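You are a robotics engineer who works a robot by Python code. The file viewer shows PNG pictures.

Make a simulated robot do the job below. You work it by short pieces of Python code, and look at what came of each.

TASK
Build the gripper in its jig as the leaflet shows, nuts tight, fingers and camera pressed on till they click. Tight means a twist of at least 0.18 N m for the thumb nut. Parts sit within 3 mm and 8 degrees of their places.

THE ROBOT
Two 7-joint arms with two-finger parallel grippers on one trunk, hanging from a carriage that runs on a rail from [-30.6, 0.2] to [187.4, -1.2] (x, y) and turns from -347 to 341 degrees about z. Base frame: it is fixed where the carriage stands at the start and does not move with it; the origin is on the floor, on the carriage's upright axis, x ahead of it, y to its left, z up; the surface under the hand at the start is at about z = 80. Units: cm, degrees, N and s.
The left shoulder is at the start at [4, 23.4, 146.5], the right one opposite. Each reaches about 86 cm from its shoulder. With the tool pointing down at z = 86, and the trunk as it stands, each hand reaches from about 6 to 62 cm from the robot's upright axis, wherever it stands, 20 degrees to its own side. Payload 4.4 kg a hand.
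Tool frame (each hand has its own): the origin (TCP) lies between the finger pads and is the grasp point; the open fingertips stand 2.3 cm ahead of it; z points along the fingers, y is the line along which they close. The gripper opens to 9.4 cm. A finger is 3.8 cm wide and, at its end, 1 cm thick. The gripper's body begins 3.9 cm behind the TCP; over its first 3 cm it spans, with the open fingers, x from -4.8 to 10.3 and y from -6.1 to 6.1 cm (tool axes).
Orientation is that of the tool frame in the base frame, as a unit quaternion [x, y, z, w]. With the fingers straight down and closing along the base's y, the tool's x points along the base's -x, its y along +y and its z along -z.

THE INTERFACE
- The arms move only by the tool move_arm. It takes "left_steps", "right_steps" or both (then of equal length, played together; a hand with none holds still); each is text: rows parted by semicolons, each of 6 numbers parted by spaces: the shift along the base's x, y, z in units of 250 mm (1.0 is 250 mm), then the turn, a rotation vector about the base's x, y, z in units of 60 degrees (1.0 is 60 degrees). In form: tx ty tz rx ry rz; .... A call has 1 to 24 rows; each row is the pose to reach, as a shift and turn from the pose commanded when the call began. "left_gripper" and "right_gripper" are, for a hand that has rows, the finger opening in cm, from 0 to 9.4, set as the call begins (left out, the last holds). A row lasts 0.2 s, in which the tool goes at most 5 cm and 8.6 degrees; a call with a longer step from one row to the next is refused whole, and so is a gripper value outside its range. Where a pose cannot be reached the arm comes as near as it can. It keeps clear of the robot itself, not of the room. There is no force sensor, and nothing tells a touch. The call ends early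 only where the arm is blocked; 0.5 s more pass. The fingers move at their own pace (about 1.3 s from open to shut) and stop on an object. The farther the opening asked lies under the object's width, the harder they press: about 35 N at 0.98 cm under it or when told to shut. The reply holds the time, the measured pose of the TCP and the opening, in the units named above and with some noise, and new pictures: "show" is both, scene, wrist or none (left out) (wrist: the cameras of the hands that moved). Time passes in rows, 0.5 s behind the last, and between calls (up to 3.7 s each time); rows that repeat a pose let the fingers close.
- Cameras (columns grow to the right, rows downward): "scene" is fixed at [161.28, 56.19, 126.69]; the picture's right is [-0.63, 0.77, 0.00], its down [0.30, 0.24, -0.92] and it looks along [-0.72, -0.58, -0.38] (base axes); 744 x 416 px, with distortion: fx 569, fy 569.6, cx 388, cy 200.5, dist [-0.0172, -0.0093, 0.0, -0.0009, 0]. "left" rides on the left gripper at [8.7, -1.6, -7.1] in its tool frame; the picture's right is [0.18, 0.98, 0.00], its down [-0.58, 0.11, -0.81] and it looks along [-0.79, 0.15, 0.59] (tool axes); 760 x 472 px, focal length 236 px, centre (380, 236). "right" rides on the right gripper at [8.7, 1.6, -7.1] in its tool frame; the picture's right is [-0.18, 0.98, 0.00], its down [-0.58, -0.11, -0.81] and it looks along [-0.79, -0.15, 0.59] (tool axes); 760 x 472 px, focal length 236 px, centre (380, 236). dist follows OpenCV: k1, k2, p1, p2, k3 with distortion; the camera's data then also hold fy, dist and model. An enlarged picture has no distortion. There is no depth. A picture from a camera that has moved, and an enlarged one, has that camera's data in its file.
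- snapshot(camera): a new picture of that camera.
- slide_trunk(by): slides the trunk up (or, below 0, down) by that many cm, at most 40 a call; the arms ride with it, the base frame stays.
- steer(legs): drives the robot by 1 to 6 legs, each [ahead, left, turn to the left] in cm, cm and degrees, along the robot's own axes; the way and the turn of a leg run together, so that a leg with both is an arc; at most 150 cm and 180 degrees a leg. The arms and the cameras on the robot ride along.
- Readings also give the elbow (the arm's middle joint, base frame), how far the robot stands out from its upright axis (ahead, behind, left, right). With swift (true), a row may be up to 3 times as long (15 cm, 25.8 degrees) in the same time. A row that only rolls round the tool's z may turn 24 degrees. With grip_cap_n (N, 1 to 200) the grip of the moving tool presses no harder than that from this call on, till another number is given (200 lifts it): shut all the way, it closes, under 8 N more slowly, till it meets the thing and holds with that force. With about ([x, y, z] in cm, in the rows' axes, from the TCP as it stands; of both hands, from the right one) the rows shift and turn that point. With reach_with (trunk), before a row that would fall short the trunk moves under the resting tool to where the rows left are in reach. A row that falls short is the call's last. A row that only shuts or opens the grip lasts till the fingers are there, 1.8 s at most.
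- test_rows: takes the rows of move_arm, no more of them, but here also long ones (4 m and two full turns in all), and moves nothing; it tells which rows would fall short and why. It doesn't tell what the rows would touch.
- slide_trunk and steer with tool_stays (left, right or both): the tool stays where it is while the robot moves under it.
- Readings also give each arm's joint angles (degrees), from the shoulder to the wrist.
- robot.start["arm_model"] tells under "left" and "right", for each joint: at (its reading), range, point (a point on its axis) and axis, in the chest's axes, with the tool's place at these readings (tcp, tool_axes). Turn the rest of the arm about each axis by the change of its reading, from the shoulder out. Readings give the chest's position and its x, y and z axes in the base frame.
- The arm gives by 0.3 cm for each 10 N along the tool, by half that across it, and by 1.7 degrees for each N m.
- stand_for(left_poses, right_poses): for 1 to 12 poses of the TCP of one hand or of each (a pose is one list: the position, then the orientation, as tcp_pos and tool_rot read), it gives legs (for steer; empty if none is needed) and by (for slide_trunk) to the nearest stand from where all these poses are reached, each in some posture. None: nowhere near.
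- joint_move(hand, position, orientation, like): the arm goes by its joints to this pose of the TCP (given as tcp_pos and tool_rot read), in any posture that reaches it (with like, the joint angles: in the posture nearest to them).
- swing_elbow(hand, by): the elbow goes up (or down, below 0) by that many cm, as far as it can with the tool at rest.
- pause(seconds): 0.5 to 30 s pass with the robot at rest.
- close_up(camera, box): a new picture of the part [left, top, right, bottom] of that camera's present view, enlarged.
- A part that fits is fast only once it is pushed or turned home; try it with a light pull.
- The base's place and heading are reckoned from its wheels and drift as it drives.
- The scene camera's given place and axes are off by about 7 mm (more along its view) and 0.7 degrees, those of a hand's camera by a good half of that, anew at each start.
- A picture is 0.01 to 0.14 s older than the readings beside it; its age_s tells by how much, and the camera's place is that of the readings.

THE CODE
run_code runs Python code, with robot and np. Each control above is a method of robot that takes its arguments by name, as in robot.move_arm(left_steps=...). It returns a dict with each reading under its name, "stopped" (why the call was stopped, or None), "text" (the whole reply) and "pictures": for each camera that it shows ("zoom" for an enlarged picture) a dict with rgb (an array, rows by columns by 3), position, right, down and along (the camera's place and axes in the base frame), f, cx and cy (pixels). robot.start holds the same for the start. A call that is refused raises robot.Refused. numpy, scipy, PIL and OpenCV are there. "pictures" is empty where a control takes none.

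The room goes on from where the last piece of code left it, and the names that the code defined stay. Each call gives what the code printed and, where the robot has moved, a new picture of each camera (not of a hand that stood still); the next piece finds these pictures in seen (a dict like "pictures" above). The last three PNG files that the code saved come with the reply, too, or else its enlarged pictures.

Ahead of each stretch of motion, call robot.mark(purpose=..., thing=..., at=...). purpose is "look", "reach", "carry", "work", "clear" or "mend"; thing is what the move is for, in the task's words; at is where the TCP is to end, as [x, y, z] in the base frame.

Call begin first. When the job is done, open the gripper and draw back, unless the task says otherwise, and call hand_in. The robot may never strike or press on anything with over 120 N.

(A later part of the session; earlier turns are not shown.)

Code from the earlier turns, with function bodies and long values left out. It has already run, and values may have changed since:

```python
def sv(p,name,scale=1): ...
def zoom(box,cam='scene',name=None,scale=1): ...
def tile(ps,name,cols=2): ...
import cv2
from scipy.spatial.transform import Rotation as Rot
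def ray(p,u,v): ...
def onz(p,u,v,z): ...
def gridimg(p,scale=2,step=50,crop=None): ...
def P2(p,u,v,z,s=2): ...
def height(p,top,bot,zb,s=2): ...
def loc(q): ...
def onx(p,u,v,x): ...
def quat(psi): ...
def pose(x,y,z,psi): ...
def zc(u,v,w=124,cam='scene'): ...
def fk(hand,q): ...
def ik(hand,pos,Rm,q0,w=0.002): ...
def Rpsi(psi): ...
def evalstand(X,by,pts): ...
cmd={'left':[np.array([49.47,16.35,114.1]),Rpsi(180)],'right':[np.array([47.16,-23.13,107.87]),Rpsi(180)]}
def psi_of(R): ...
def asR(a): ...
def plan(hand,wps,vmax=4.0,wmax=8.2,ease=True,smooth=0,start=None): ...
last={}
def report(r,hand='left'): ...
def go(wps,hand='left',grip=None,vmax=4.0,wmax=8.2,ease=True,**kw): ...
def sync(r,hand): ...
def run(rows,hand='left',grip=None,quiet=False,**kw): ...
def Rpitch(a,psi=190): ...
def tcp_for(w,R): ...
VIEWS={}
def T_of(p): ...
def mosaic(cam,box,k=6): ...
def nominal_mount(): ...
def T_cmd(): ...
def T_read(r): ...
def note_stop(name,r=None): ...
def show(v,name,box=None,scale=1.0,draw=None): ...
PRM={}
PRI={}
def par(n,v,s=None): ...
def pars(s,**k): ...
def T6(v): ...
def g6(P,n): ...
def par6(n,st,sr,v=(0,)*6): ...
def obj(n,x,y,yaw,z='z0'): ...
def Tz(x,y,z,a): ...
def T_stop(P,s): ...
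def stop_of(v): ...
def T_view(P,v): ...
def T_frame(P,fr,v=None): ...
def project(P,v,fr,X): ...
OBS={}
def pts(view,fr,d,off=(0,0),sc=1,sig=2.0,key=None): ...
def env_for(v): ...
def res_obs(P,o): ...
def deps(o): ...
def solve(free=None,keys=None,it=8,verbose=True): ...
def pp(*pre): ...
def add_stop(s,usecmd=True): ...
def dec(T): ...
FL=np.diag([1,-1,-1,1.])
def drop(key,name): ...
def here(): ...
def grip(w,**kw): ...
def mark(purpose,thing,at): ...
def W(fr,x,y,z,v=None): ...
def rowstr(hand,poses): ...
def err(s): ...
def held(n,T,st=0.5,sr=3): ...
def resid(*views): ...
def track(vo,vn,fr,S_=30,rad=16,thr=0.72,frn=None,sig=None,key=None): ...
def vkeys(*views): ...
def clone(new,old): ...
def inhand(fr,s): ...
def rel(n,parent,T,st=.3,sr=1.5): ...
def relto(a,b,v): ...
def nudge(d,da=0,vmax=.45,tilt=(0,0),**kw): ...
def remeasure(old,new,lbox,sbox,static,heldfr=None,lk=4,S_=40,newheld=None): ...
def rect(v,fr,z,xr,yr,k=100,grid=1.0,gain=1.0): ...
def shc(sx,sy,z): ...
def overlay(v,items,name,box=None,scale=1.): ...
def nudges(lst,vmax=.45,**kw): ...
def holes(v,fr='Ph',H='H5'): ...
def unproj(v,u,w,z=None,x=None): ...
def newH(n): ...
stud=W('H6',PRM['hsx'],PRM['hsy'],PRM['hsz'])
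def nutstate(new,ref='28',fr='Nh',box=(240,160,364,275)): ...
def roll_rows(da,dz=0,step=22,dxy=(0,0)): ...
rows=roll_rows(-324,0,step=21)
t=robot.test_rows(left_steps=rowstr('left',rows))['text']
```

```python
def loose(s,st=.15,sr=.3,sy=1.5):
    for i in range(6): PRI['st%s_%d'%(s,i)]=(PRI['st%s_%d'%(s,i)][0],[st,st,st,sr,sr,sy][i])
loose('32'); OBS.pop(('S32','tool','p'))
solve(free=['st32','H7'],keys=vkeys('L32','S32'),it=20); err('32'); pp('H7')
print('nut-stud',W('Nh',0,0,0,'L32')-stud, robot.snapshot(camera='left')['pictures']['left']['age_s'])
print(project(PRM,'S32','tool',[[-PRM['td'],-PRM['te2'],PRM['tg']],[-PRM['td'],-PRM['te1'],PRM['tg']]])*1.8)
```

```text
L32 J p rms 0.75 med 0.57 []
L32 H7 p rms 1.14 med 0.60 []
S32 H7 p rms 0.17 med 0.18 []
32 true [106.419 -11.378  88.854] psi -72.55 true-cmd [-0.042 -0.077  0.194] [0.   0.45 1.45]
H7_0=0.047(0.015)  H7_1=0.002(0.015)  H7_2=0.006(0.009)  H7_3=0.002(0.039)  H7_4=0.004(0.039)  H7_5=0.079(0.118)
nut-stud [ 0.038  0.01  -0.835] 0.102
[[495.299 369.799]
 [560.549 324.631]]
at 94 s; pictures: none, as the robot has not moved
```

```python
def yawerr(r): 
    R=Rot.from_quat(r['left_tool_rot']).as_matrix(); return np.degrees(Rot.from_matrix(R@cmd['left'][1].T).as_rotvec())[2]
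def brief(r,tag=''): print(tag,'t',r['time'],'tcp',r['left_tcp_pos'],'dz %.2f'%(r['left_tcp_pos'][2]-cmd['left'][0][2]),'psi_cmd %.1f'%psi_of(cmd['left'][1]),'yawerr %.2f'%yawerr(r),'gap',r['left_finger_gap'],'j7',r['left_joint angles'][6])
def roll_rows(da,dz=0,step=22,dxy=(0,0)):
    p0,R0=here(); n=int(np.ceil(abs(da)/step+1.2)) if abs(da)>step else 1
    w=np.ones(n)
    if n>3: w[0]=.6; w[-2]=.8; w[-1]=.3
    s=np.cumsum(w)/w.sum()
    return [(p0+np.array([dxy[0],dxy[1],dz])*k,Rot.from_euler('z',da*k,degrees=True).as_matrix()@R0) for k in s]
def regrip(back=324,dz=0.06,dxy=(0,0)):
    r=grip(3.3,quiet=True); assert r['left_finger_gap']>3.0, r['left_finger_gap']
    r=run(roll_rows(back,dz,step=23,dxy=dxy),quiet=True); brief(r,'back')
    r=grip(0,quiet=True); brief(r,'shut'); assert r['left_finger_gap']<2.66
    return r
for k in range(2):
    regrip()
    r=run(roll_rows(-324,-0.11),quiet=True); brief(r,'turn')
    if r['left_finger_gap']>2.5: break
def nutL(new,ref,extra=()):
    note_stop(new); add_stop(new); loose(new); VIEWS['L'+new]=mosaic('left',(200,90,580,290),4)
    track('L'+ref,'L'+new,'J',S_=45); solve(free=['st'+new],keys=vkeys('L'+new),it=15); err(new)
nutL('33','32')
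VIEWS['S33']=mosaic('scene',(240,190,364,259),6)
show('L33','a.png',(400,0,1300,700),1.3)
```

```text
back t 98.9 tcp [106.43, -11.52, 88.68] dz -0.04 psi_cmd -110.0 yawerr 0.30 gap 3.28 j7 126.7
shut t 99.6 tcp [106.4, -11.51, 88.7] dz -0.02 psi_cmd -110.0 yawerr 0.30 gap 2.5 j7 126.7
turn t 103.2 tcp [106.38, -11.33, 88.55] dz -0.06 psi_cmd -74.0 yawerr 0.10 gap 2.5 j7 -156.2
back t 107.6 tcp [106.36, -11.34, 88.61] dz -0.06 psi_cmd -110.0 yawerr 0.21 gap 3.28 j7 127.4
shut t 108.5 tcp [106.38, -11.36, 88.62] dz -0.05 psi_cmd -110.0 yawerr 0.21 gap 2.48 j7 127.5
turn t 112.1 tcp [106.41, -11.36, 88.49] dz -0.07 psi_cmd -74.0 yawerr 0.10 gap 2.48 j7 -156.2
33 read [-0.051 -0.059 -0.07 ] [0.07 0.09 0.1 ]
33 cam [-0.069  0.1   -0.075] [0.04 0.14 0.17]
track L32 L33 J 7 of 7
L33 J p rms 0.55 med 0.22 []
33 true [106.406 -11.337  88.487] psi -73.52 true-cmd [-0.055 -0.036 -0.073] [0.15 0.37 0.48]
at 112 s; pictures: scene, left, a.png
```

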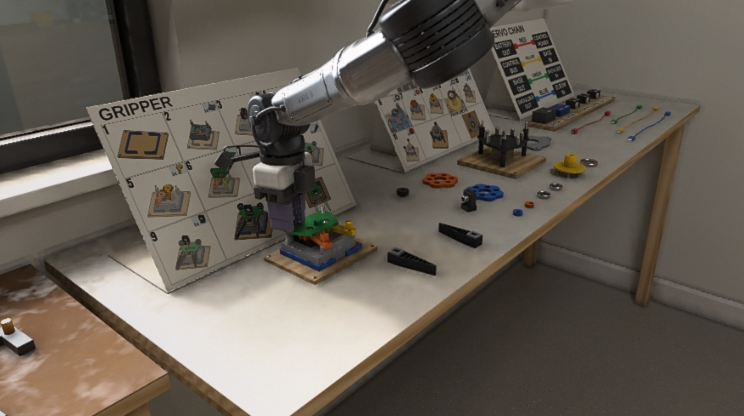

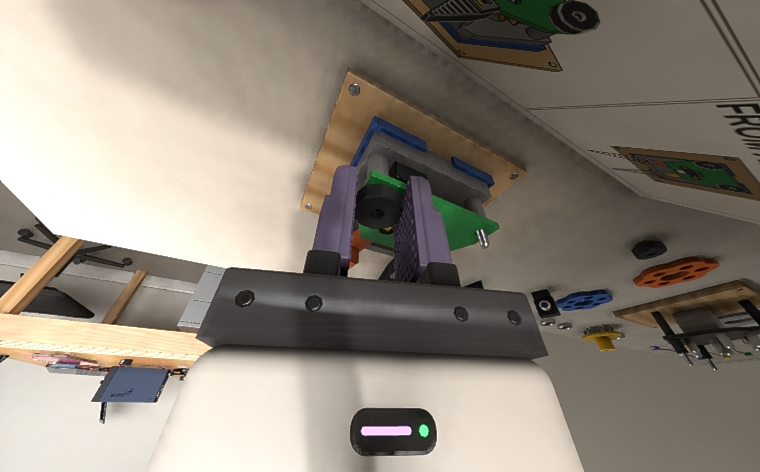

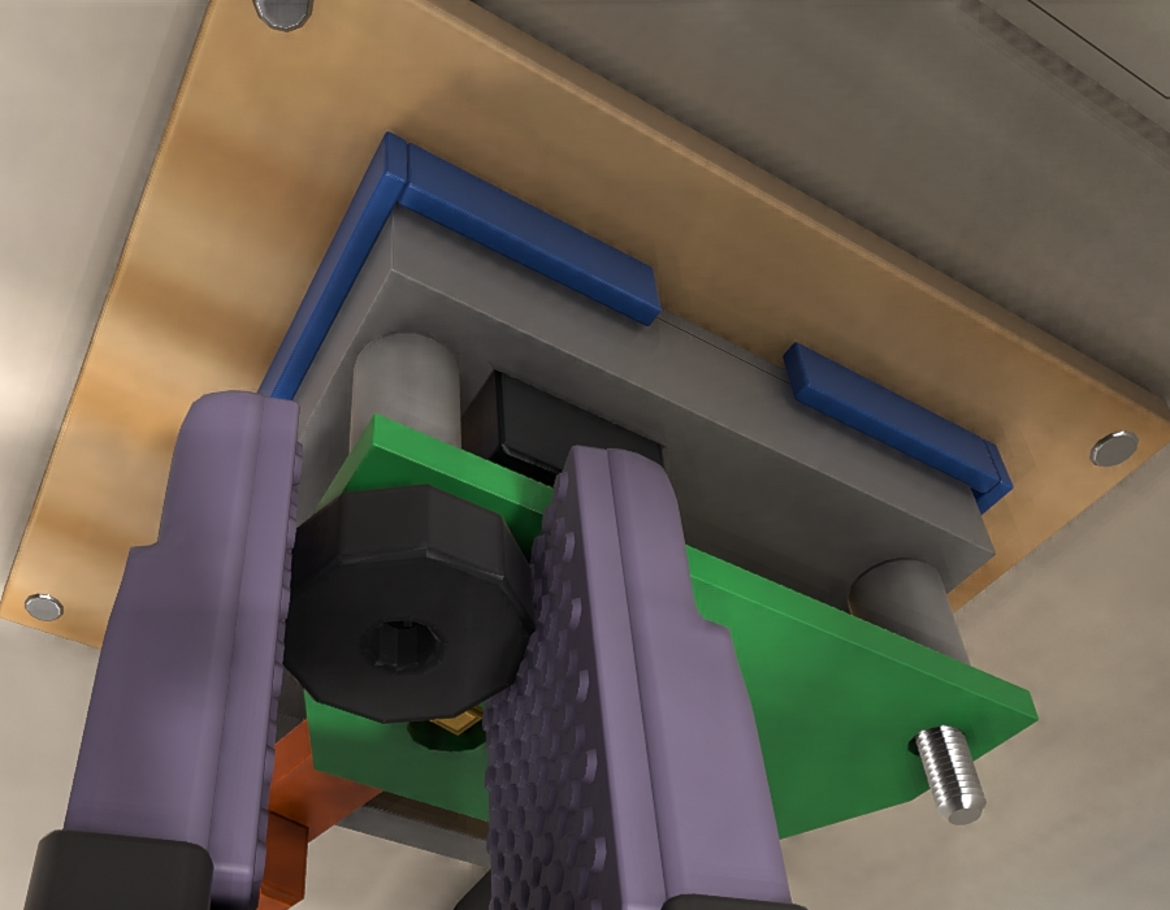

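```python
def nuth(s,hp,c,sx=1,off=(400,0),sc=1.3):
    H='H'+s+'x'; newH(H); rel('Nn'+s,H,Tz(sx*PRM['hsx'],PRM['hsy'],5.0,0),.015,.01); PRI['Nn'+s+'_2']=(0,1)
    pts('L'+s,H,hp,off,sc,sig=1.2); pts('L'+s,'Nn'+s,{'0,0,nH':c},off,sc,sig=1.)
    solve(free=['st'+s,H,'Nn'+s],keys=vkeys('L'+s),it=15,verbose=False); resid('L'+s); pp(H); print('nut bottom in housing %.3f'%(5+PRM['Nn'+s+'_2']),'vs stud top %.3f'%(5+PRM['Nn'+s+'_2']-PRM['hsz']))
    return H
nuth('32',{'hW,-hD,hH':(703,194),'-hW,-hD,hH':(1155,419),'-hsx,hsy,hsz':(1131,611)},(710,485),off=(0,0),sc=1)
H=nuth('33',{'hW,-hD,hH':(392,269),'-hW,-hD,hH':(995,552),'-hsx,hsy,hsz':(965,812)},(402,644))
rel('P2',H,Tz(0,0,4.4,0),.05,.5); PRI['P2_2']=(0,.15)
pts('L33','P2',{'pbx,pby,pT':(373,446),'pbx,pby,0':(376,415),'-pbx,pby,pT':(1039,717),'-pbx,pby,0':(1031,692),'pfx,pfy,pT':(314,763)},(400,0),1.3,sig=1.2)
solve(free=['P2'],keys=vkeys('L33'),verbose=False); pp('P2'); print('plate top at stud',(np.linalg.inv(T_frame(PRM,H))@np.r_[W('P2',4,-3.2,PRM['pT']),1])[2])
```

```text
L32 J p rms 0.89 med 0.76 []
L32 H7 p rms 1.05 med 0.38 []
L32 H32x p rms 1.05 med 0.36 []
L32 Nn32 p rms 0.27 med 0.19 []
H32x_0=0.047(0.019)  H32x_1=0.004(0.017)  H32x_2=0.006(0.010)  H32x_3=-0.000(0.040)  H32x_4=0.008(0.039)  H32x_5=0.091(0.147)
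nut bottom in housing 5.248 vs stud top -0.883
L33 J p rms 0.63 med 0.42 []
L33 H33x p rms 0.45 med 0.34 []
L33 Nn33 p rms 0.21 med 0.15 []
H33x_0=0.062(0.022)  H33x_1=0.039(0.019)  H33x_2=0.003(0.010)  H33x_3=0.002(0.040)  H33x_4=0.001(0.039)  H33x_5=0.073(0.146)
nut bottom in housing 5.087 vs stud top -1.043
P2_0=0.050(0.025)  P2_1=0.022(0.023)  P2_2=0.036(0.038)  P2_3=-0.880(0.400)  P2_4=0.161(0.231)  P2_5=-0.125(0.167)
plate top at stud 4.949819736180871
at 112 s; pictures: none, as the robot has not moved
```

```python
def regrip(back=324,dz=0.06,dxy=(0,0),w=0):
    r=grip(3.3,quiet=True); assert r['left_finger_gap']>3.0, r['left_finger_gap']
    r=run(roll_rows(back,dz,step=23,dxy=dxy),quiet=True); brief(r,'back')
    r=grip(w,quiet=True); brief(r,'shut'); assert r['left_finger_gap']<2.7
    return r
def feel(total=324,seg=108,g0=None):
    g0=g0 or last['r']['left_finger_gap']; done=0
    while done<total-1e-6:
        r=run(roll_rows(-seg,-0.1*seg/360),quiet=True); done+=seg; brief(r,'turn %d'%done)
        if abs(r['left_finger_gap']-g0)>0.025 or yawerr(r)>0.5: return True
    return False
regrip(w=1.95,dz=0.08)
hit=feel(); print(hit)
VIEWS['Lx']=mosaic('left',(315,160,442,239),6); show('Lx','a.png',scale=1.3)
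```

```text
back t 116.5 tcp [106.46, -11.31, 88.51] dz -0.13 psi_cmd -110.0 yawerr 0.21 gap 3.27 j7 127.5
shut t 117.0 tcp [106.43, -11.32, 88.55] dz -0.09 psi_cmd -110.0 yawerr 0.21 gap 2.51 j7 127.6
turn 108 t 118.8 tcp [106.45, -11.36, 88.56] dz -0.05 psi_cmd 142.0 yawerr 0.19 gap 2.5 j7 40.4
turn 216 t 120.6 tcp [106.45, -11.27, 88.51] dz -0.07 psi_cmd 34.0 yawerr 0.08 gap 2.5 j7 -55.0
turn 324 t 122.3 tcp [106.38, -11.25, 88.35] dz -0.20 psi_cmd -74.0 yawerr 0.26 gap 2.5 j7 -156.1
False
at 122 s; pictures: scene, a.png
```

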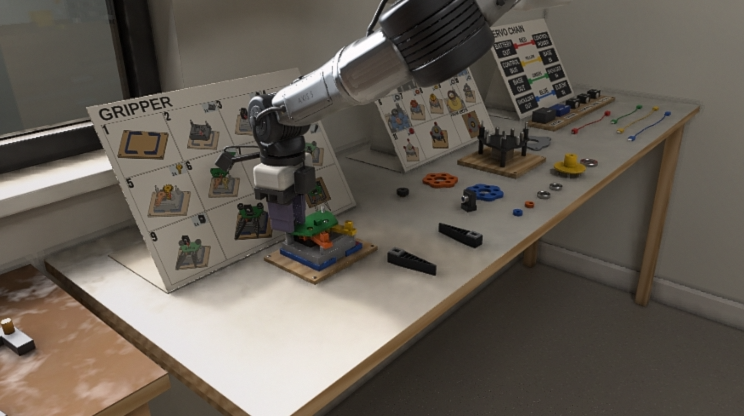

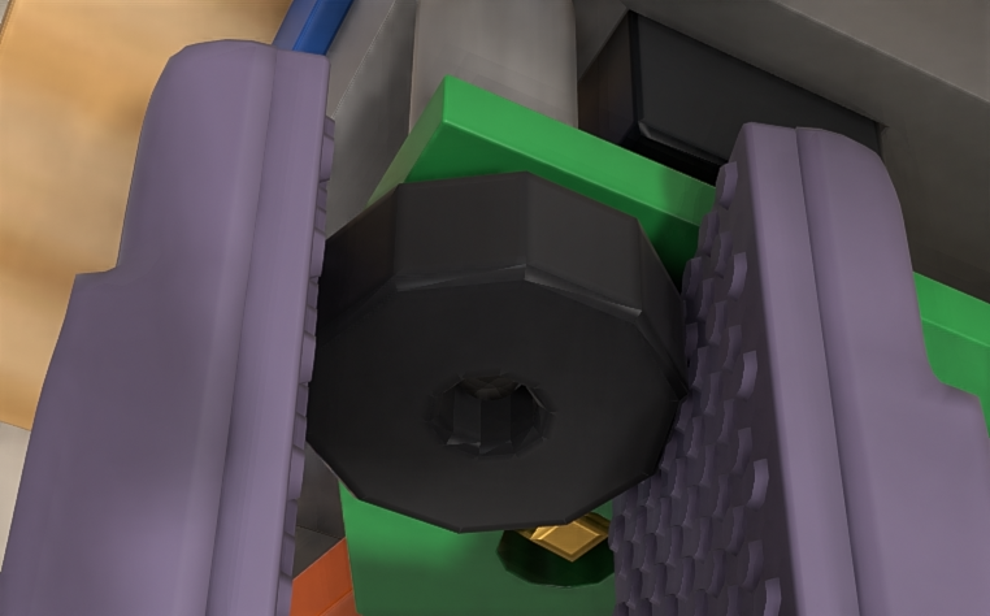

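```python
regrip(w=1.95,dz=0.09)
hit=feel(seg=81); print(hit)
VIEWS['Lx']=mosaic('left',(315,160,442,239),6); show('Lx','a.png',scale=1.3)
```

```text
back t 127.4 tcp [106.43, -11.39, 88.58] dz -0.06 psi_cmd -110.0 yawerr 0.21 gap 3.33 j7 128.2
shut t 128.1 tcp [106.42, -11.39, 88.57] dz -0.07 psi_cmd -110.0 yawerr 0.37 gap 2.52 j7 128.3
turn 81 t 130.1 tcp [106.41, -11.36, 88.56] dz -0.06 psi_cmd 169.0 yawerr 0.09 gap 2.51 j7 63.7
turn 162 t 131.6 tcp [106.39, -11.38, 88.6] dz 0.00 psi_cmd 88.0 yawerr 0.38 gap 2.51 j7 -5.9
turn 243 t 133.4 tcp [106.63, -11.43, 88.59] dz 0.02 psi_cmd 7.0 yawerr 0.11 gap 2.61 j7 -79.7
True
at 133 s; pictures: scene, left, a.png
```

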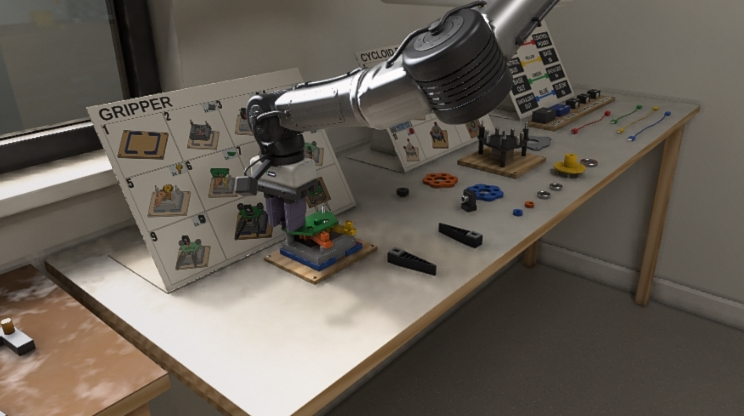

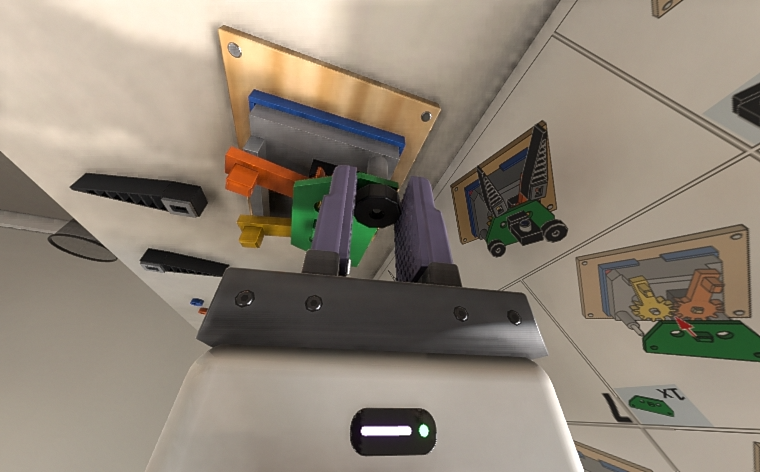

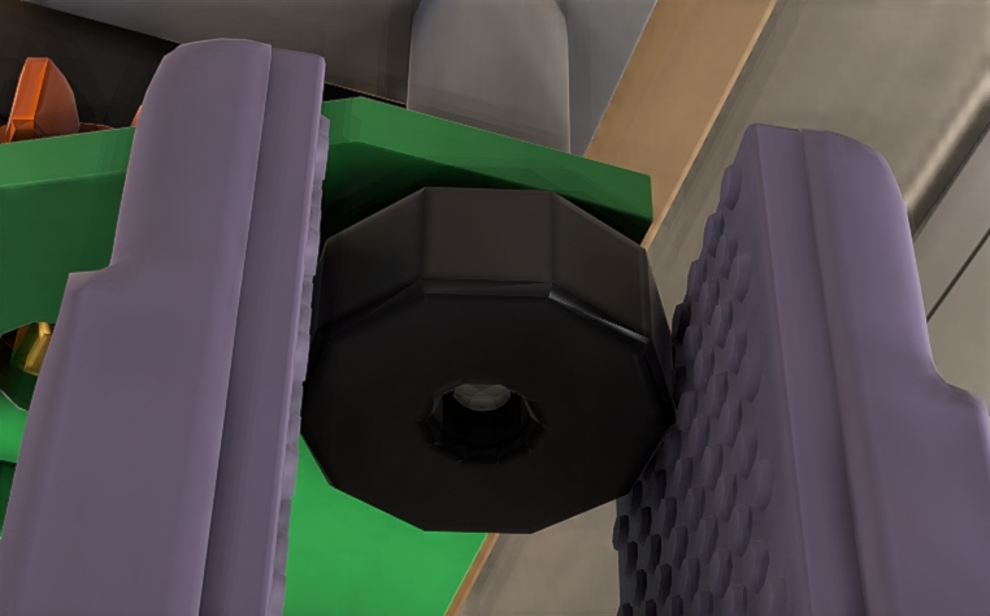

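```python
def nutangle(sz=-1.3):
    V=mosaic('left',(315,160,442,239),6); VIEWS['Lx']=V; V['stop']='28'
    k=80; xs=np.arange(-2,2,1/k); X,Y=np.meshgrid(xs,xs)
    uv=project(PRM,'Lx','tool',np.dstack([X,Y,np.full_like(X,-sz)])).astype(np.float32)-.5
    im=cv2.remap(V['rgb'],uv[...,0],uv[...,1],cv2.INTER_LINEAR)
    return dict(rgb=(255*(im/255.)**.55).astype(np.uint8))
ims=[nutangle()]
r=grip(0,quiet=True); brief(r,'shut')
for k in range(3):
    r=run(roll_rows(-14,0,step=7),quiet=True); brief(r,'turn'); ims.append(nutangle())
    if yawerr(r)>1.0: break
tile(ims,'a.png',4)
```

```text
shut t 133.8 tcp [106.62, -11.42, 88.6] dz 0.03 psi_cmd 7.0 yawerr 0.11 gap 2.56 j7 -79.6
turn t 134.9 tcp [106.33, -11.37, 88.5] dz -0.07 psi_cmd -7.0 yawerr 1.16 gap 2.49 j7 -91.7
at 135 s; pictures: scene, left, a.png
```

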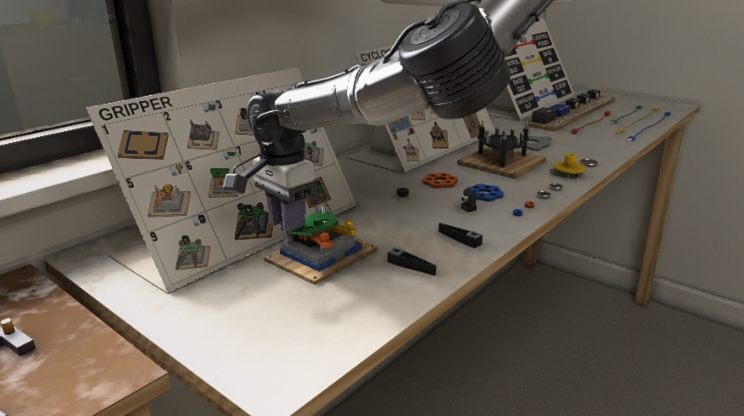

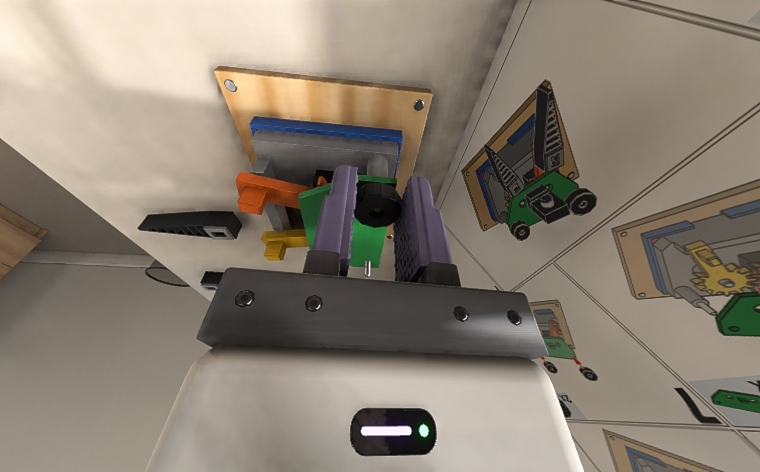

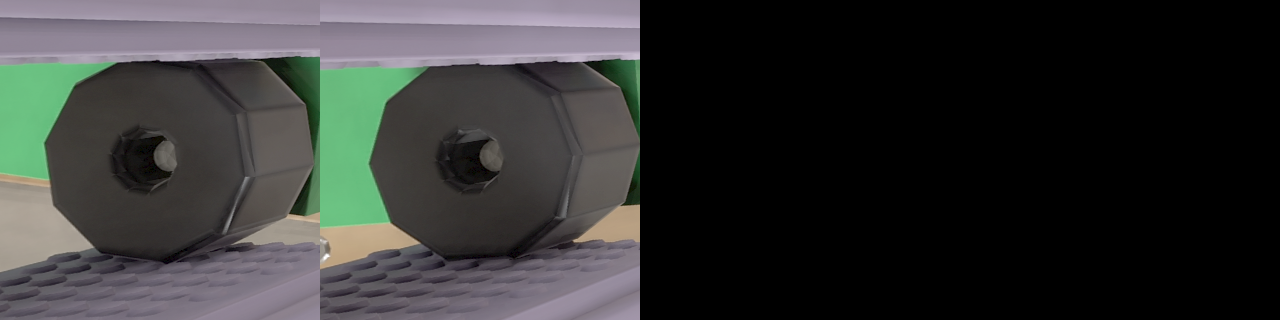

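```python
p0,R0=here()
mark('clear','thumb nut',p0+[0,0,3])
r=grip(3.5); 
psi=129.3; gp=W('N2',0,0,0.5+2.3); print(gp,psi)
rows=plan('left',[(p0+[0,0,2.8],R0),(p0+[-6,1.5,3.6],20),(gp+[8,2,7.5],psi-25),(gp+[0.6,0.2,4.5],psi),(gp+[0,0,3.0],psi),(gp+[0,0,1.5],psi)],vmax=3.6,wmax=13)
rows.append(rows[-1])
t=robot.test_rows(left_steps=rowstr('left',rows))['text']; print(len(rows),t)
assert 'every' in t
mark('reach','second thumb nut',gp)
r=run(rows[:-1],grip=3.6,swift=True)
note_stop('34')
VIEWS['L34']=mosaic('left',(130,0,640,290),3); VIEWS['S34']=mosaic('scene',(272,200,396,269),6)
show('L34','a.png'); show('S34','b.png',scale=2)
```

```text
t 136.4 left tcp [106.44 -11.37  88.55] psi -7.0 err [-0.02 -0.07 -0.02] rot [-0.24 -0.1   0.  ] gap 3.47 q [61.1, -0.9, -107.1, 84.7, 61.3, -72.7, -92.7] chest z 134.65 
[ 73.083 -13.431  82.805] 129.3
15 every row is in reach
t 139.8 left tcp [ 73.   -13.57  84.26] psi 129.3 err [-0.08 -0.14 -0.04] rot [-0.01  0.26  0.03] gap 3.59 q [13.0, -2.9, -103.3, 99.9, 13.8, -99.4, 55.2] chest z 134.65 
34 read [-0.083 -0.139 -0.045] [-0.01  0.26  0.03]
34 cam [-0.178 -0.071 -0.119] [0.03 0.26 0.08]
at 140 s; pictures: scene, left, a.png, b.png
```

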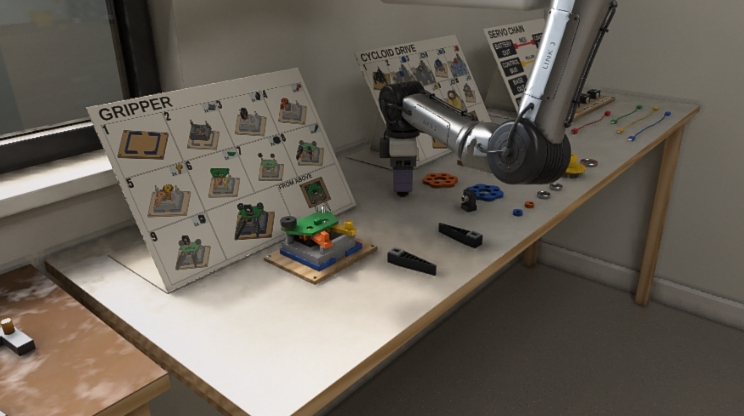

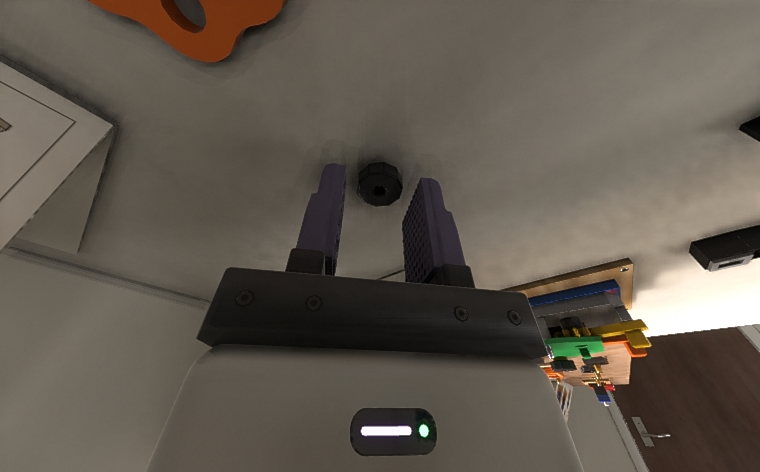

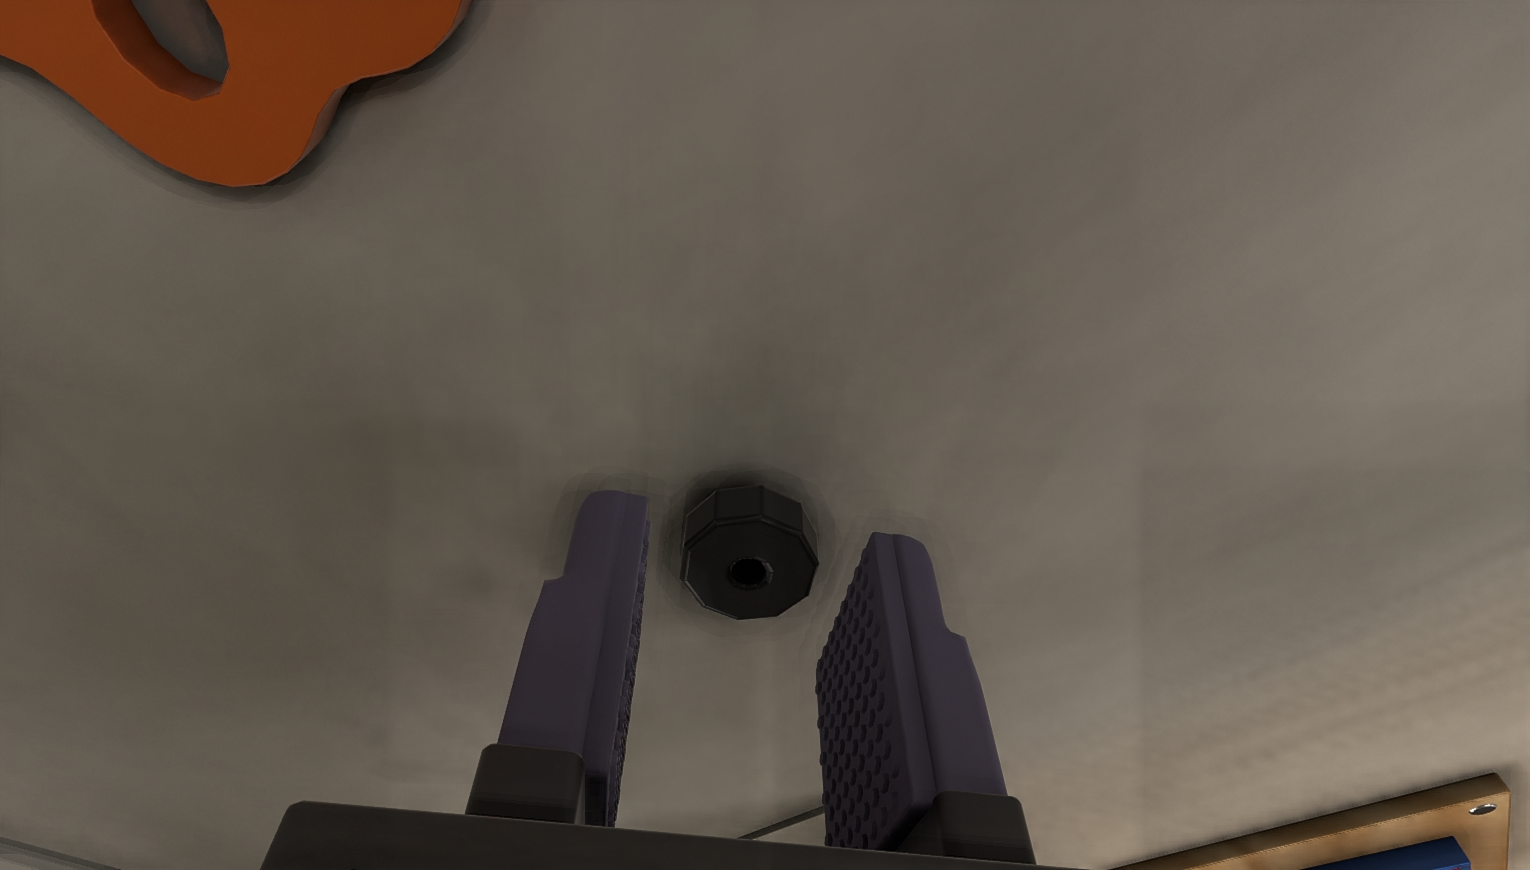

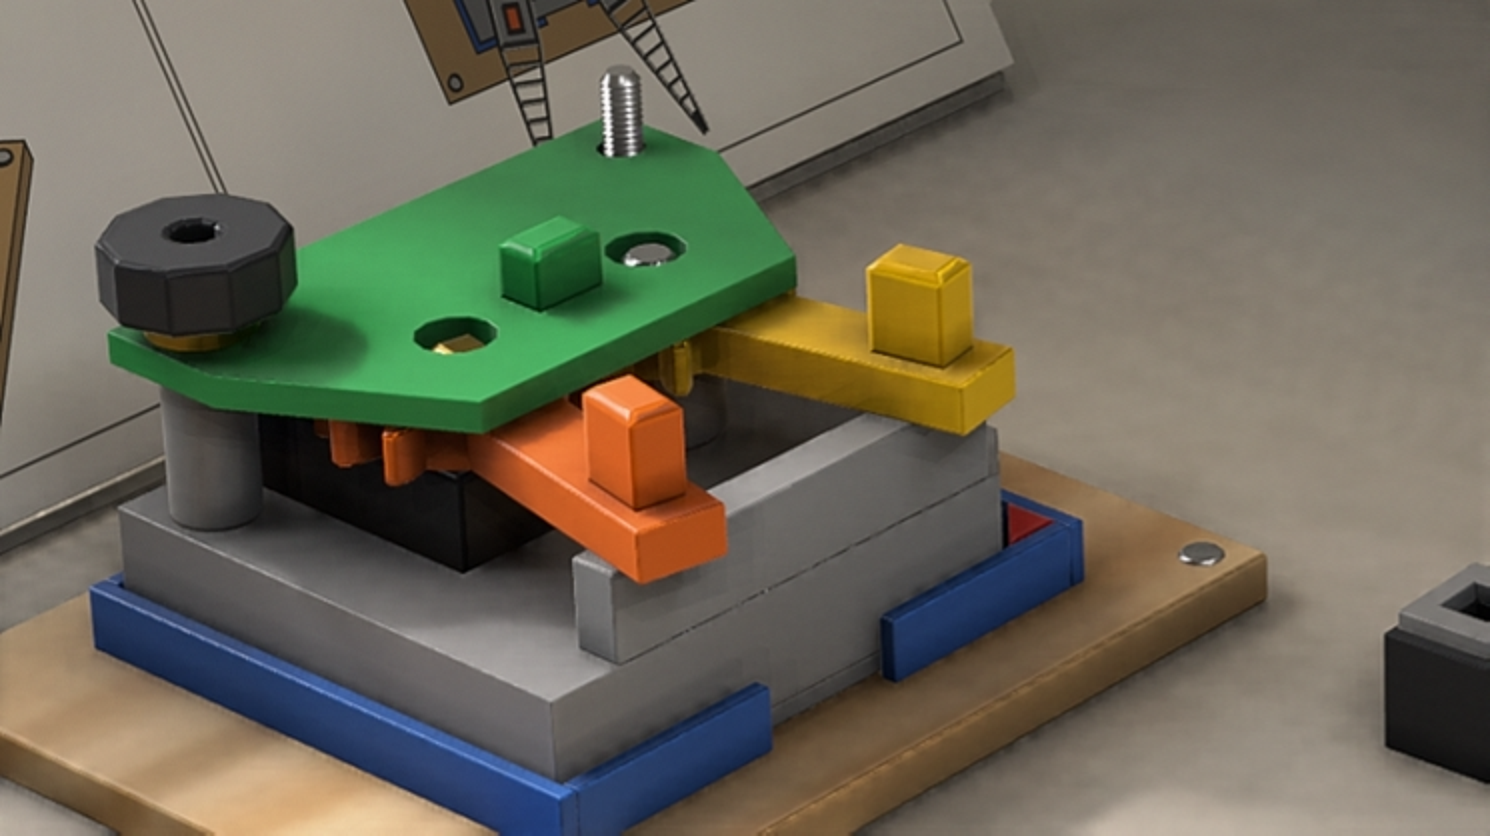

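```python
for k in vkeys('L32','S32','L33'): OBS.pop(k)
add_stop('34'); newH('H8')
pts('L34','N2',{'0,0,nH':(750,572)},sig=1.2); pts('L34','J',{'-jsx,jsy,jsz':(1482,809)},sig=2)
pts('S34','H8',{'hW,hD,hH':(552,699),'hW,-hD,hH':(121,508),'-hsx,hsy,hsz':(619,72),'hix,hiy,hiz':(649,254)},(0,0),2,sig=1.)
solve(it=8,verbose=False); resid('L34','S34'); pp('N2','H8'); e,a=err('34'); d=inhand('N2','34')
gp=W('N2',0,0,0.5+2.3)
tgt=gp-e*[.7,.7,0.3]; print(tgt)
assert np.linalg.norm((tgt-cmd['left'][0])[:2])<0.4
r=go([(tgt,129.3)],vmax=.8)
r=grip(0)
if 2.25<r['left_finger_gap']<2.7:
    pk=W('H8',-PRM['hsx'],PRM['hsy'],PRM['hsz']+0.5+2.8)+[0.03,0.04,0.05]; print(pk)
    rows=plan('left',[(tgt+[0.4,0.4,4],134),(tgt+[7,4,9],165),(pk+[-4,1.5,2.2],238),(pk+[-.3,.2,0.8],250),(pk,250)],vmax=3.2,wmax=12)
    t=robot.test_rows(left_steps=rowstr('left',rows))['text']; print(len(rows),t)
    assert 'every' in t
    mark('carry','second thumb nut',pk)
    r=run(rows,swift=True)
    note_stop('35')
    VIEWS['L35']=mosaic('left',(130,70,510,290),4); VIEWS['S35']=mosaic('scene',(268,150,392,275),6)
    show('L35','a.png'); show('S35','b.png',scale=1.8)
```

```text
L34 N2 p rms 0.41 med 0.39 []
L34 J p rms 0.95 med 0.81 []
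S34 H8 p rms 0.69 med 0.46 []
N2_x=73.083(0.046)  N2_y=-13.407(0.047)  N2_a=0.000(30.000)
H8_0=-0.017(0.025)  H8_1=-0.010(0.027)  H8_2=0.005(0.010)  H8_3=0.006(0.040)  H8_4=-0.004(0.040)  H8_5=-0.311(0.161)
34 true [ 73.018 -13.511  84.333] psi 129.37 true-cmd [-0.065 -0.08   0.028] [0.01 0.16 0.07]
N2 in hand [   0.03    -0.125   -4.335   -0.19    -0.071 -129.37 ]
[ 73.129 -13.351  82.79 ]
t 140.9 left tcp [ 73.13 -13.34  82.89] psi 129.3 err [0.   0.01 0.1 ] rot [-0.01  0.26  0.03] gap 3.59 q [12.8, -2.6, -103.4, 97.5, 13.4, -96.9, 54.6] chest z 134.65 
t 141.8 left tcp [ 73.12 -13.33  82.87] psi 129.3 err [-0.01  0.02  0.08] rot [-0.11  0.31  0.03] gap 2.47 q [12.8, -2.6, -103.4, 97.5, 13.4, -96.9, 54.6] chest z 134.65 
[ 98.293 -11.266  90.284]
13 every row is in reach
t 145.7 left tcp [ 98.32 -11.28  90.37] psi -110.0 err [ 0.03 -0.01  0.09] rot [-0.09 -0.07  0.05] gap 2.47 q [31.0, 1.3, -79.2, 97.9, 31.3, -101.2, 154.2] chest z 134.62 
35 read [ 0.027 -0.014  0.086] [-0.09 -0.07  0.05]
35 cam [ 0.175 -0.026  0.039] [-0.13 -0.08  0.19]
at 146 s; pictures: scene, left, a.png, b.png
```

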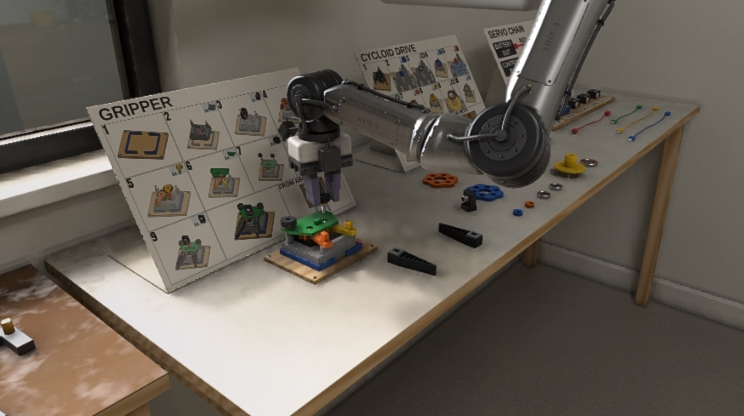

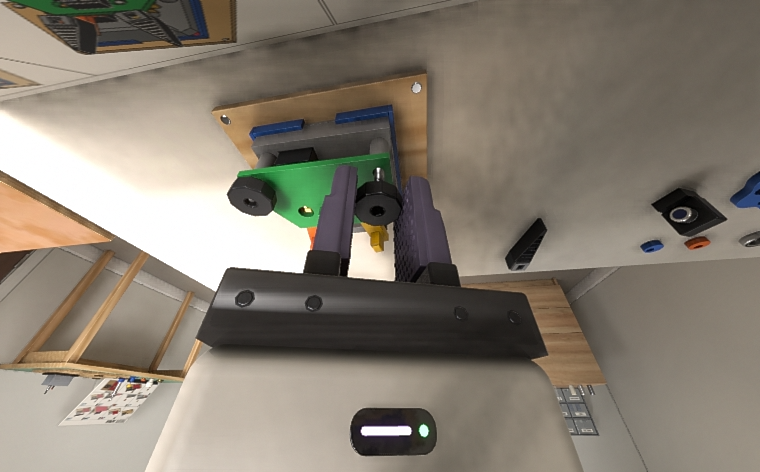

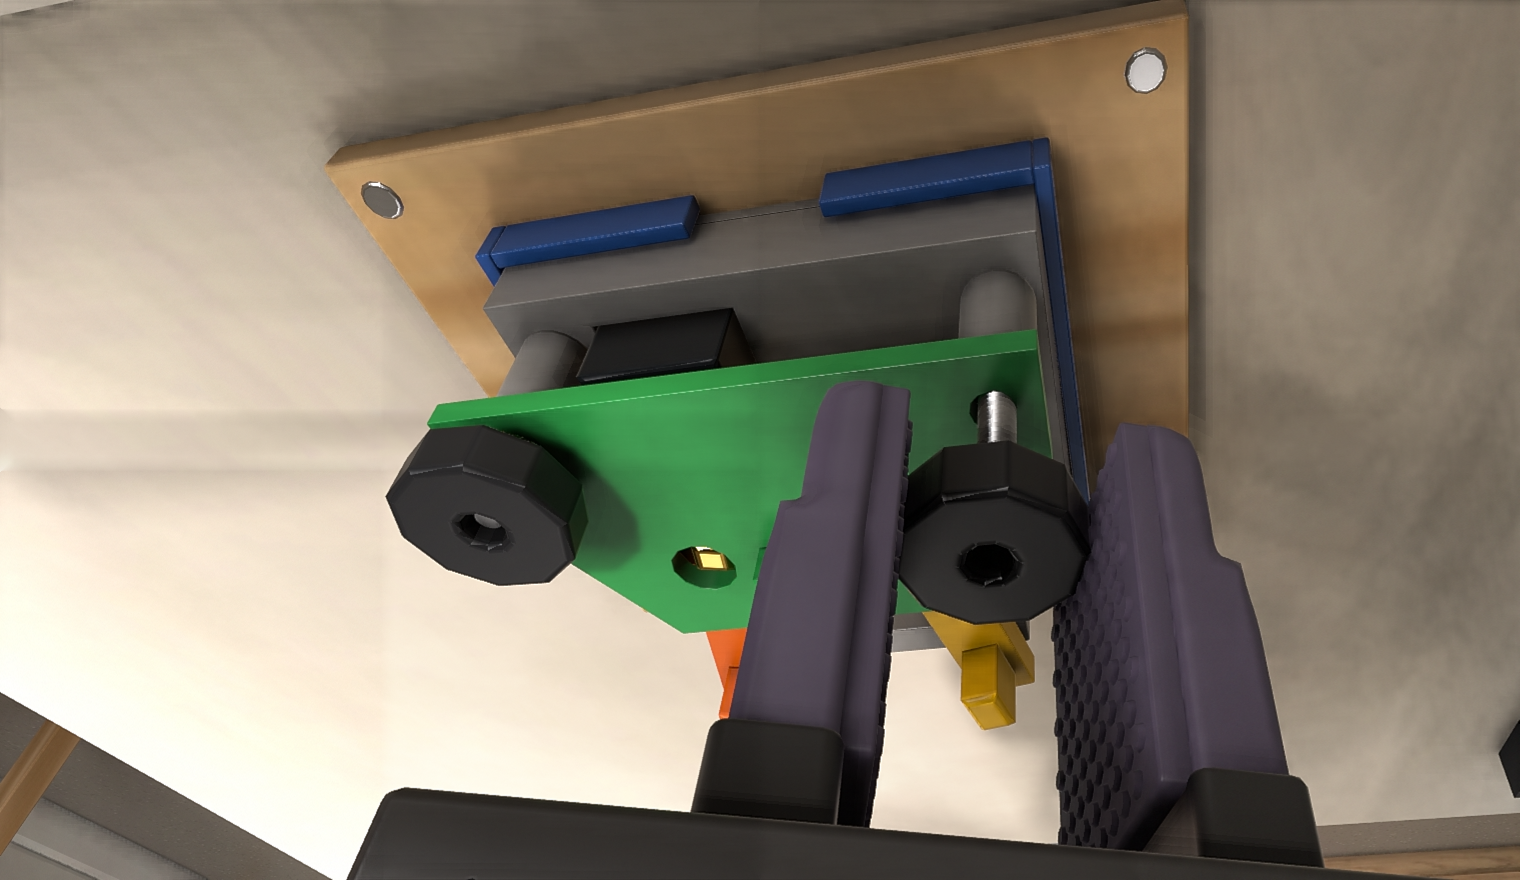

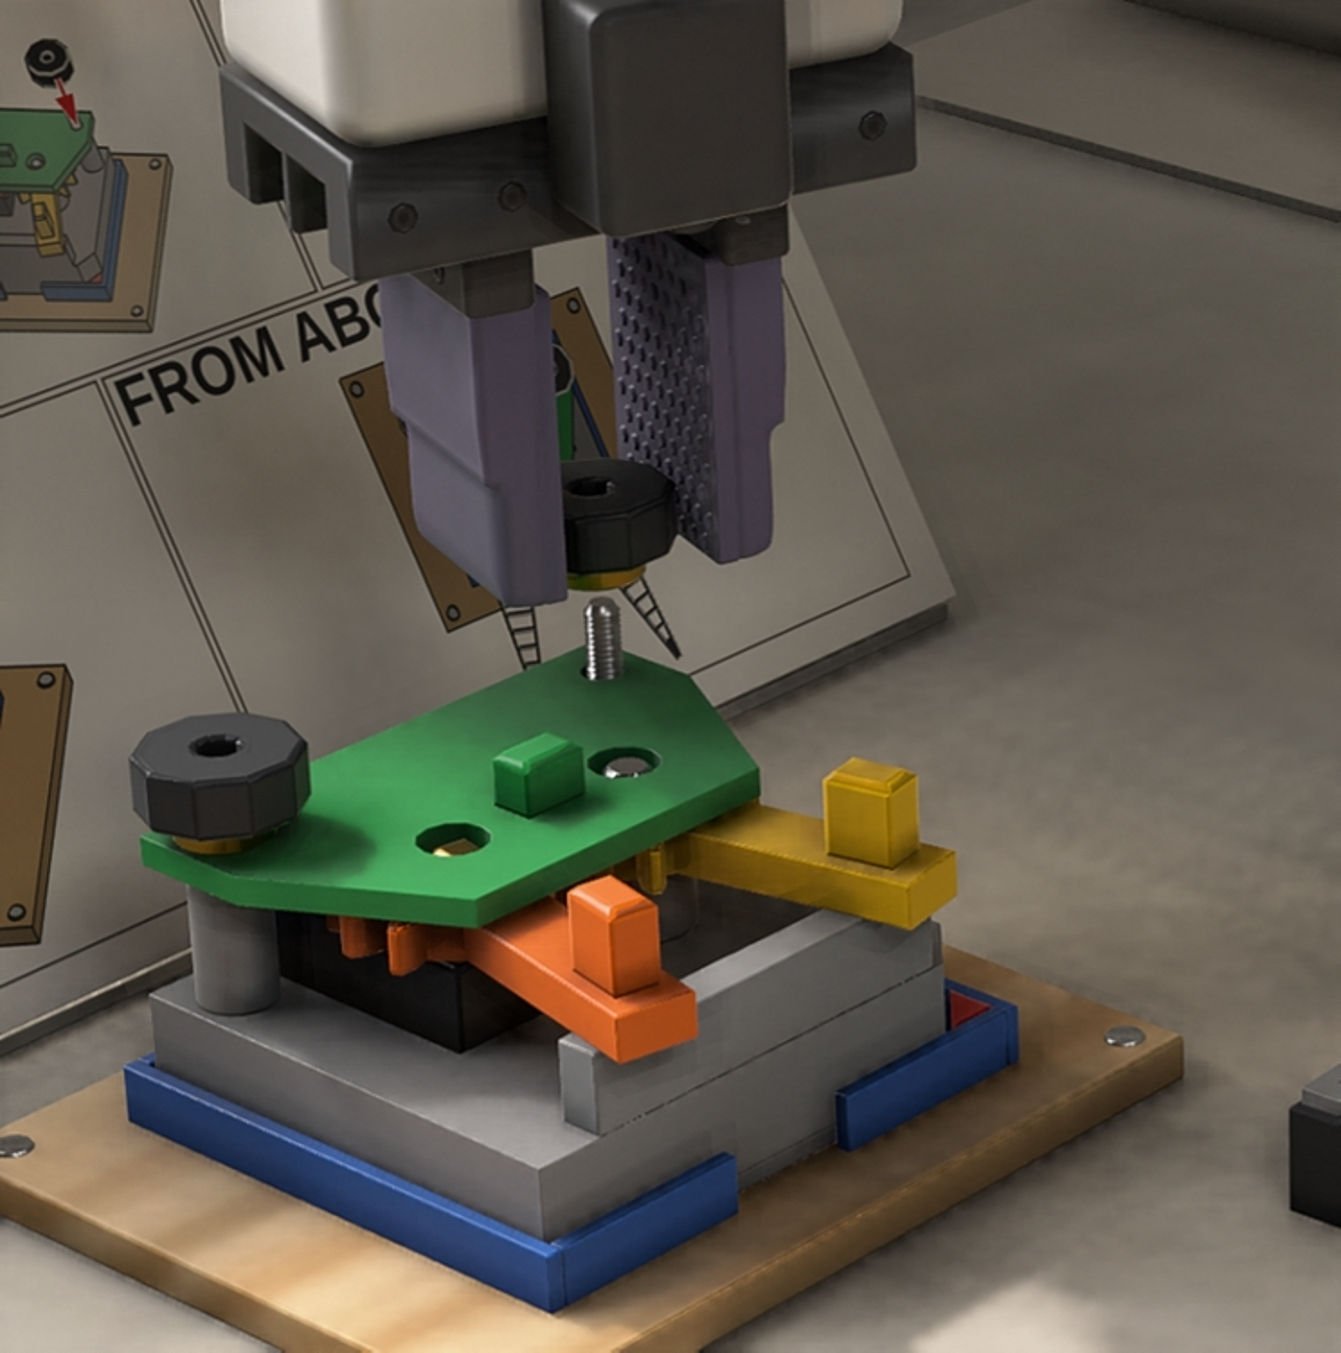

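```python
add_stop('35'); held('Nh2',FL@Tz(0,0,-2.8,0),.15,.01); rel('NB','H8',Tz(PRM['hsx'],PRM['hsy'],5.0,0),.03,.01); PRI['NB_2']=(0,.5)
pts('L35','J',{'jsx,-jsy,jsz':(382,200),'-jsx,-jsy,jsz':(1146,70),'jbx,-jby,jB':(325,168),'jW,-jD,jH':(475,258),'jW,-jD,jB':(492,228),'-jW,-jD,jH':(1051,165),'-jW,-jD,jB':(1048,137)},sig=1.3)
pts('L35','H8',{'hW,-hD,hH':(484,309),'-hW,-hD,hH':(1037,230)},sig=1.3)
pts('L35','Nh2',{'0,0,nH':(991,564)},sig=1.); pts('L35','NB',{'0,0,nH':(482,531)},sig=1.3)
pts('S35','Nh2',{'0,0,nH':(589,487)},(0,0),1.8,sig=.8); pts('S35','NB',{'0,0,nH':(216,746)},(0,0),1.8,sig=.8)
pts('S35','H8',{'hW,hD,hH':(538,1168),'hW,-hD,hH':(150,995),'-hsx,hsy,hsz':(600,603)},(0,0),1.8,sig=1.)
pts('S35','tool',{'-td,-te2,tg':(402,218),'-td,-te1,tg':(511,196),'-td,te2,tg':(872,124)},(0,0),1.8,sig=1.)
solve(it=8,verbose=False); resid('L35','S35'); pp('Nh2','H8','NB'); err('35')
stud=W('H8',-PRM['hsx'],PRM['hsy'],PRM['hsz']); nut=W('Nh2',0,0,0,'L35'); d=stud-nut; print('stud',stud,'d',d)
assert np.linalg.norm(d[:2])<0.25
dx=np.r_[d[:2],0]; dz=d[2]-0.73-0.22
mark('carry','second thumb nut',cmd['left'][0]+dx+[0,0,dz])
r=nudges([(dx+[0,0,-.25],0),(dx+[0,0,dz],0)],vmax=.3)
nutstate('36',ref='35',fr='Nh2',box=(268,150,392,275))
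show('S36','a.png',(180,200,480,450),2.5)
```

```text
L35 J p rms 0.96 med 0.77 []
L35 H8 p rms 0.53 med 0.50 []
L35 Nh2 p rms 0.31 med 0.30 []
L35 NB p rms 0.22 med 0.22 []
S35 Nh2 p rms 0.44 med 0.42 []
S35 NB p rms 0.29 med 0.26 []
S35 H8 p rms 0.65 med 0.35 []
S35 tool p rms 0.49 med 0.14 []
Nh29_0=0.035(0.054)  Nh29_1=-0.012(0.051)  Nh29_2=0.001(0.019)  Nh29_3=0.000(1.972)  Nh29_4=0.001(1.972)  Nh29_5=-0.000(2.000)  Nh2_0=0.016(0.024)  Nh2_1=-0.010(0.013)  Nh2_2=0.012(0.044)  Nh2_3=0.000(0.010)  Nh2_4=0.000(0.010)  Nh2_5=0.000(0.010)
H8_0=-0.009(0.013)  H8_1=0.000(0.013)  H8_2=0.006(0.008)  H8_3=0.011(0.039)  H8_4=-0.005(0.039)  H8_5=-0.456(0.102)
NB_0=0.005(0.019)  NB_1=-0.016(0.019)  NB_2=-0.010(0.029)  NB_3=0.000(0.010)  NB_4=0.000(0.010)  NB_5=-0.000(0.010)
35 true [ 98.359 -11.291  90.304] psi -109.93 true-cmd [ 0.066 -0.026  0.02 ] [-0.02  0.03  0.07]
stud [ 98.267 -11.288  86.935] d [-0.076  0.016 -0.581]
t 147.2 left tcp [ 98.29 -11.24  89.1 ] psi -110.0 err [0.07 0.01 0.35] rot [-0.16  0.03 -0.04] gap 2.47 q [30.2, 1.4, -79.7, 96.3, 30.3, -99.3, 153.5] chest z 134.64 
36 read [0.073 0.01  0.347] [-0.16  0.03 -0.04]
36 cam [-0.016  0.03   0.167] [-0.15 -0.09 -0.02]
track S35 S36 tool 3 of 3
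track S35 S36 Nh2 1 of 1
36 true [ 98.267 -11.294  88.985] psi -110.01 true-cmd [ 0.05  -0.044  0.233] [-0.11 -0.03 -0.01]
nut-stud [-0.011 -0.025 -0.757] in hand dz -0.007
at 147 s; pictures: scene, left, a.png
```

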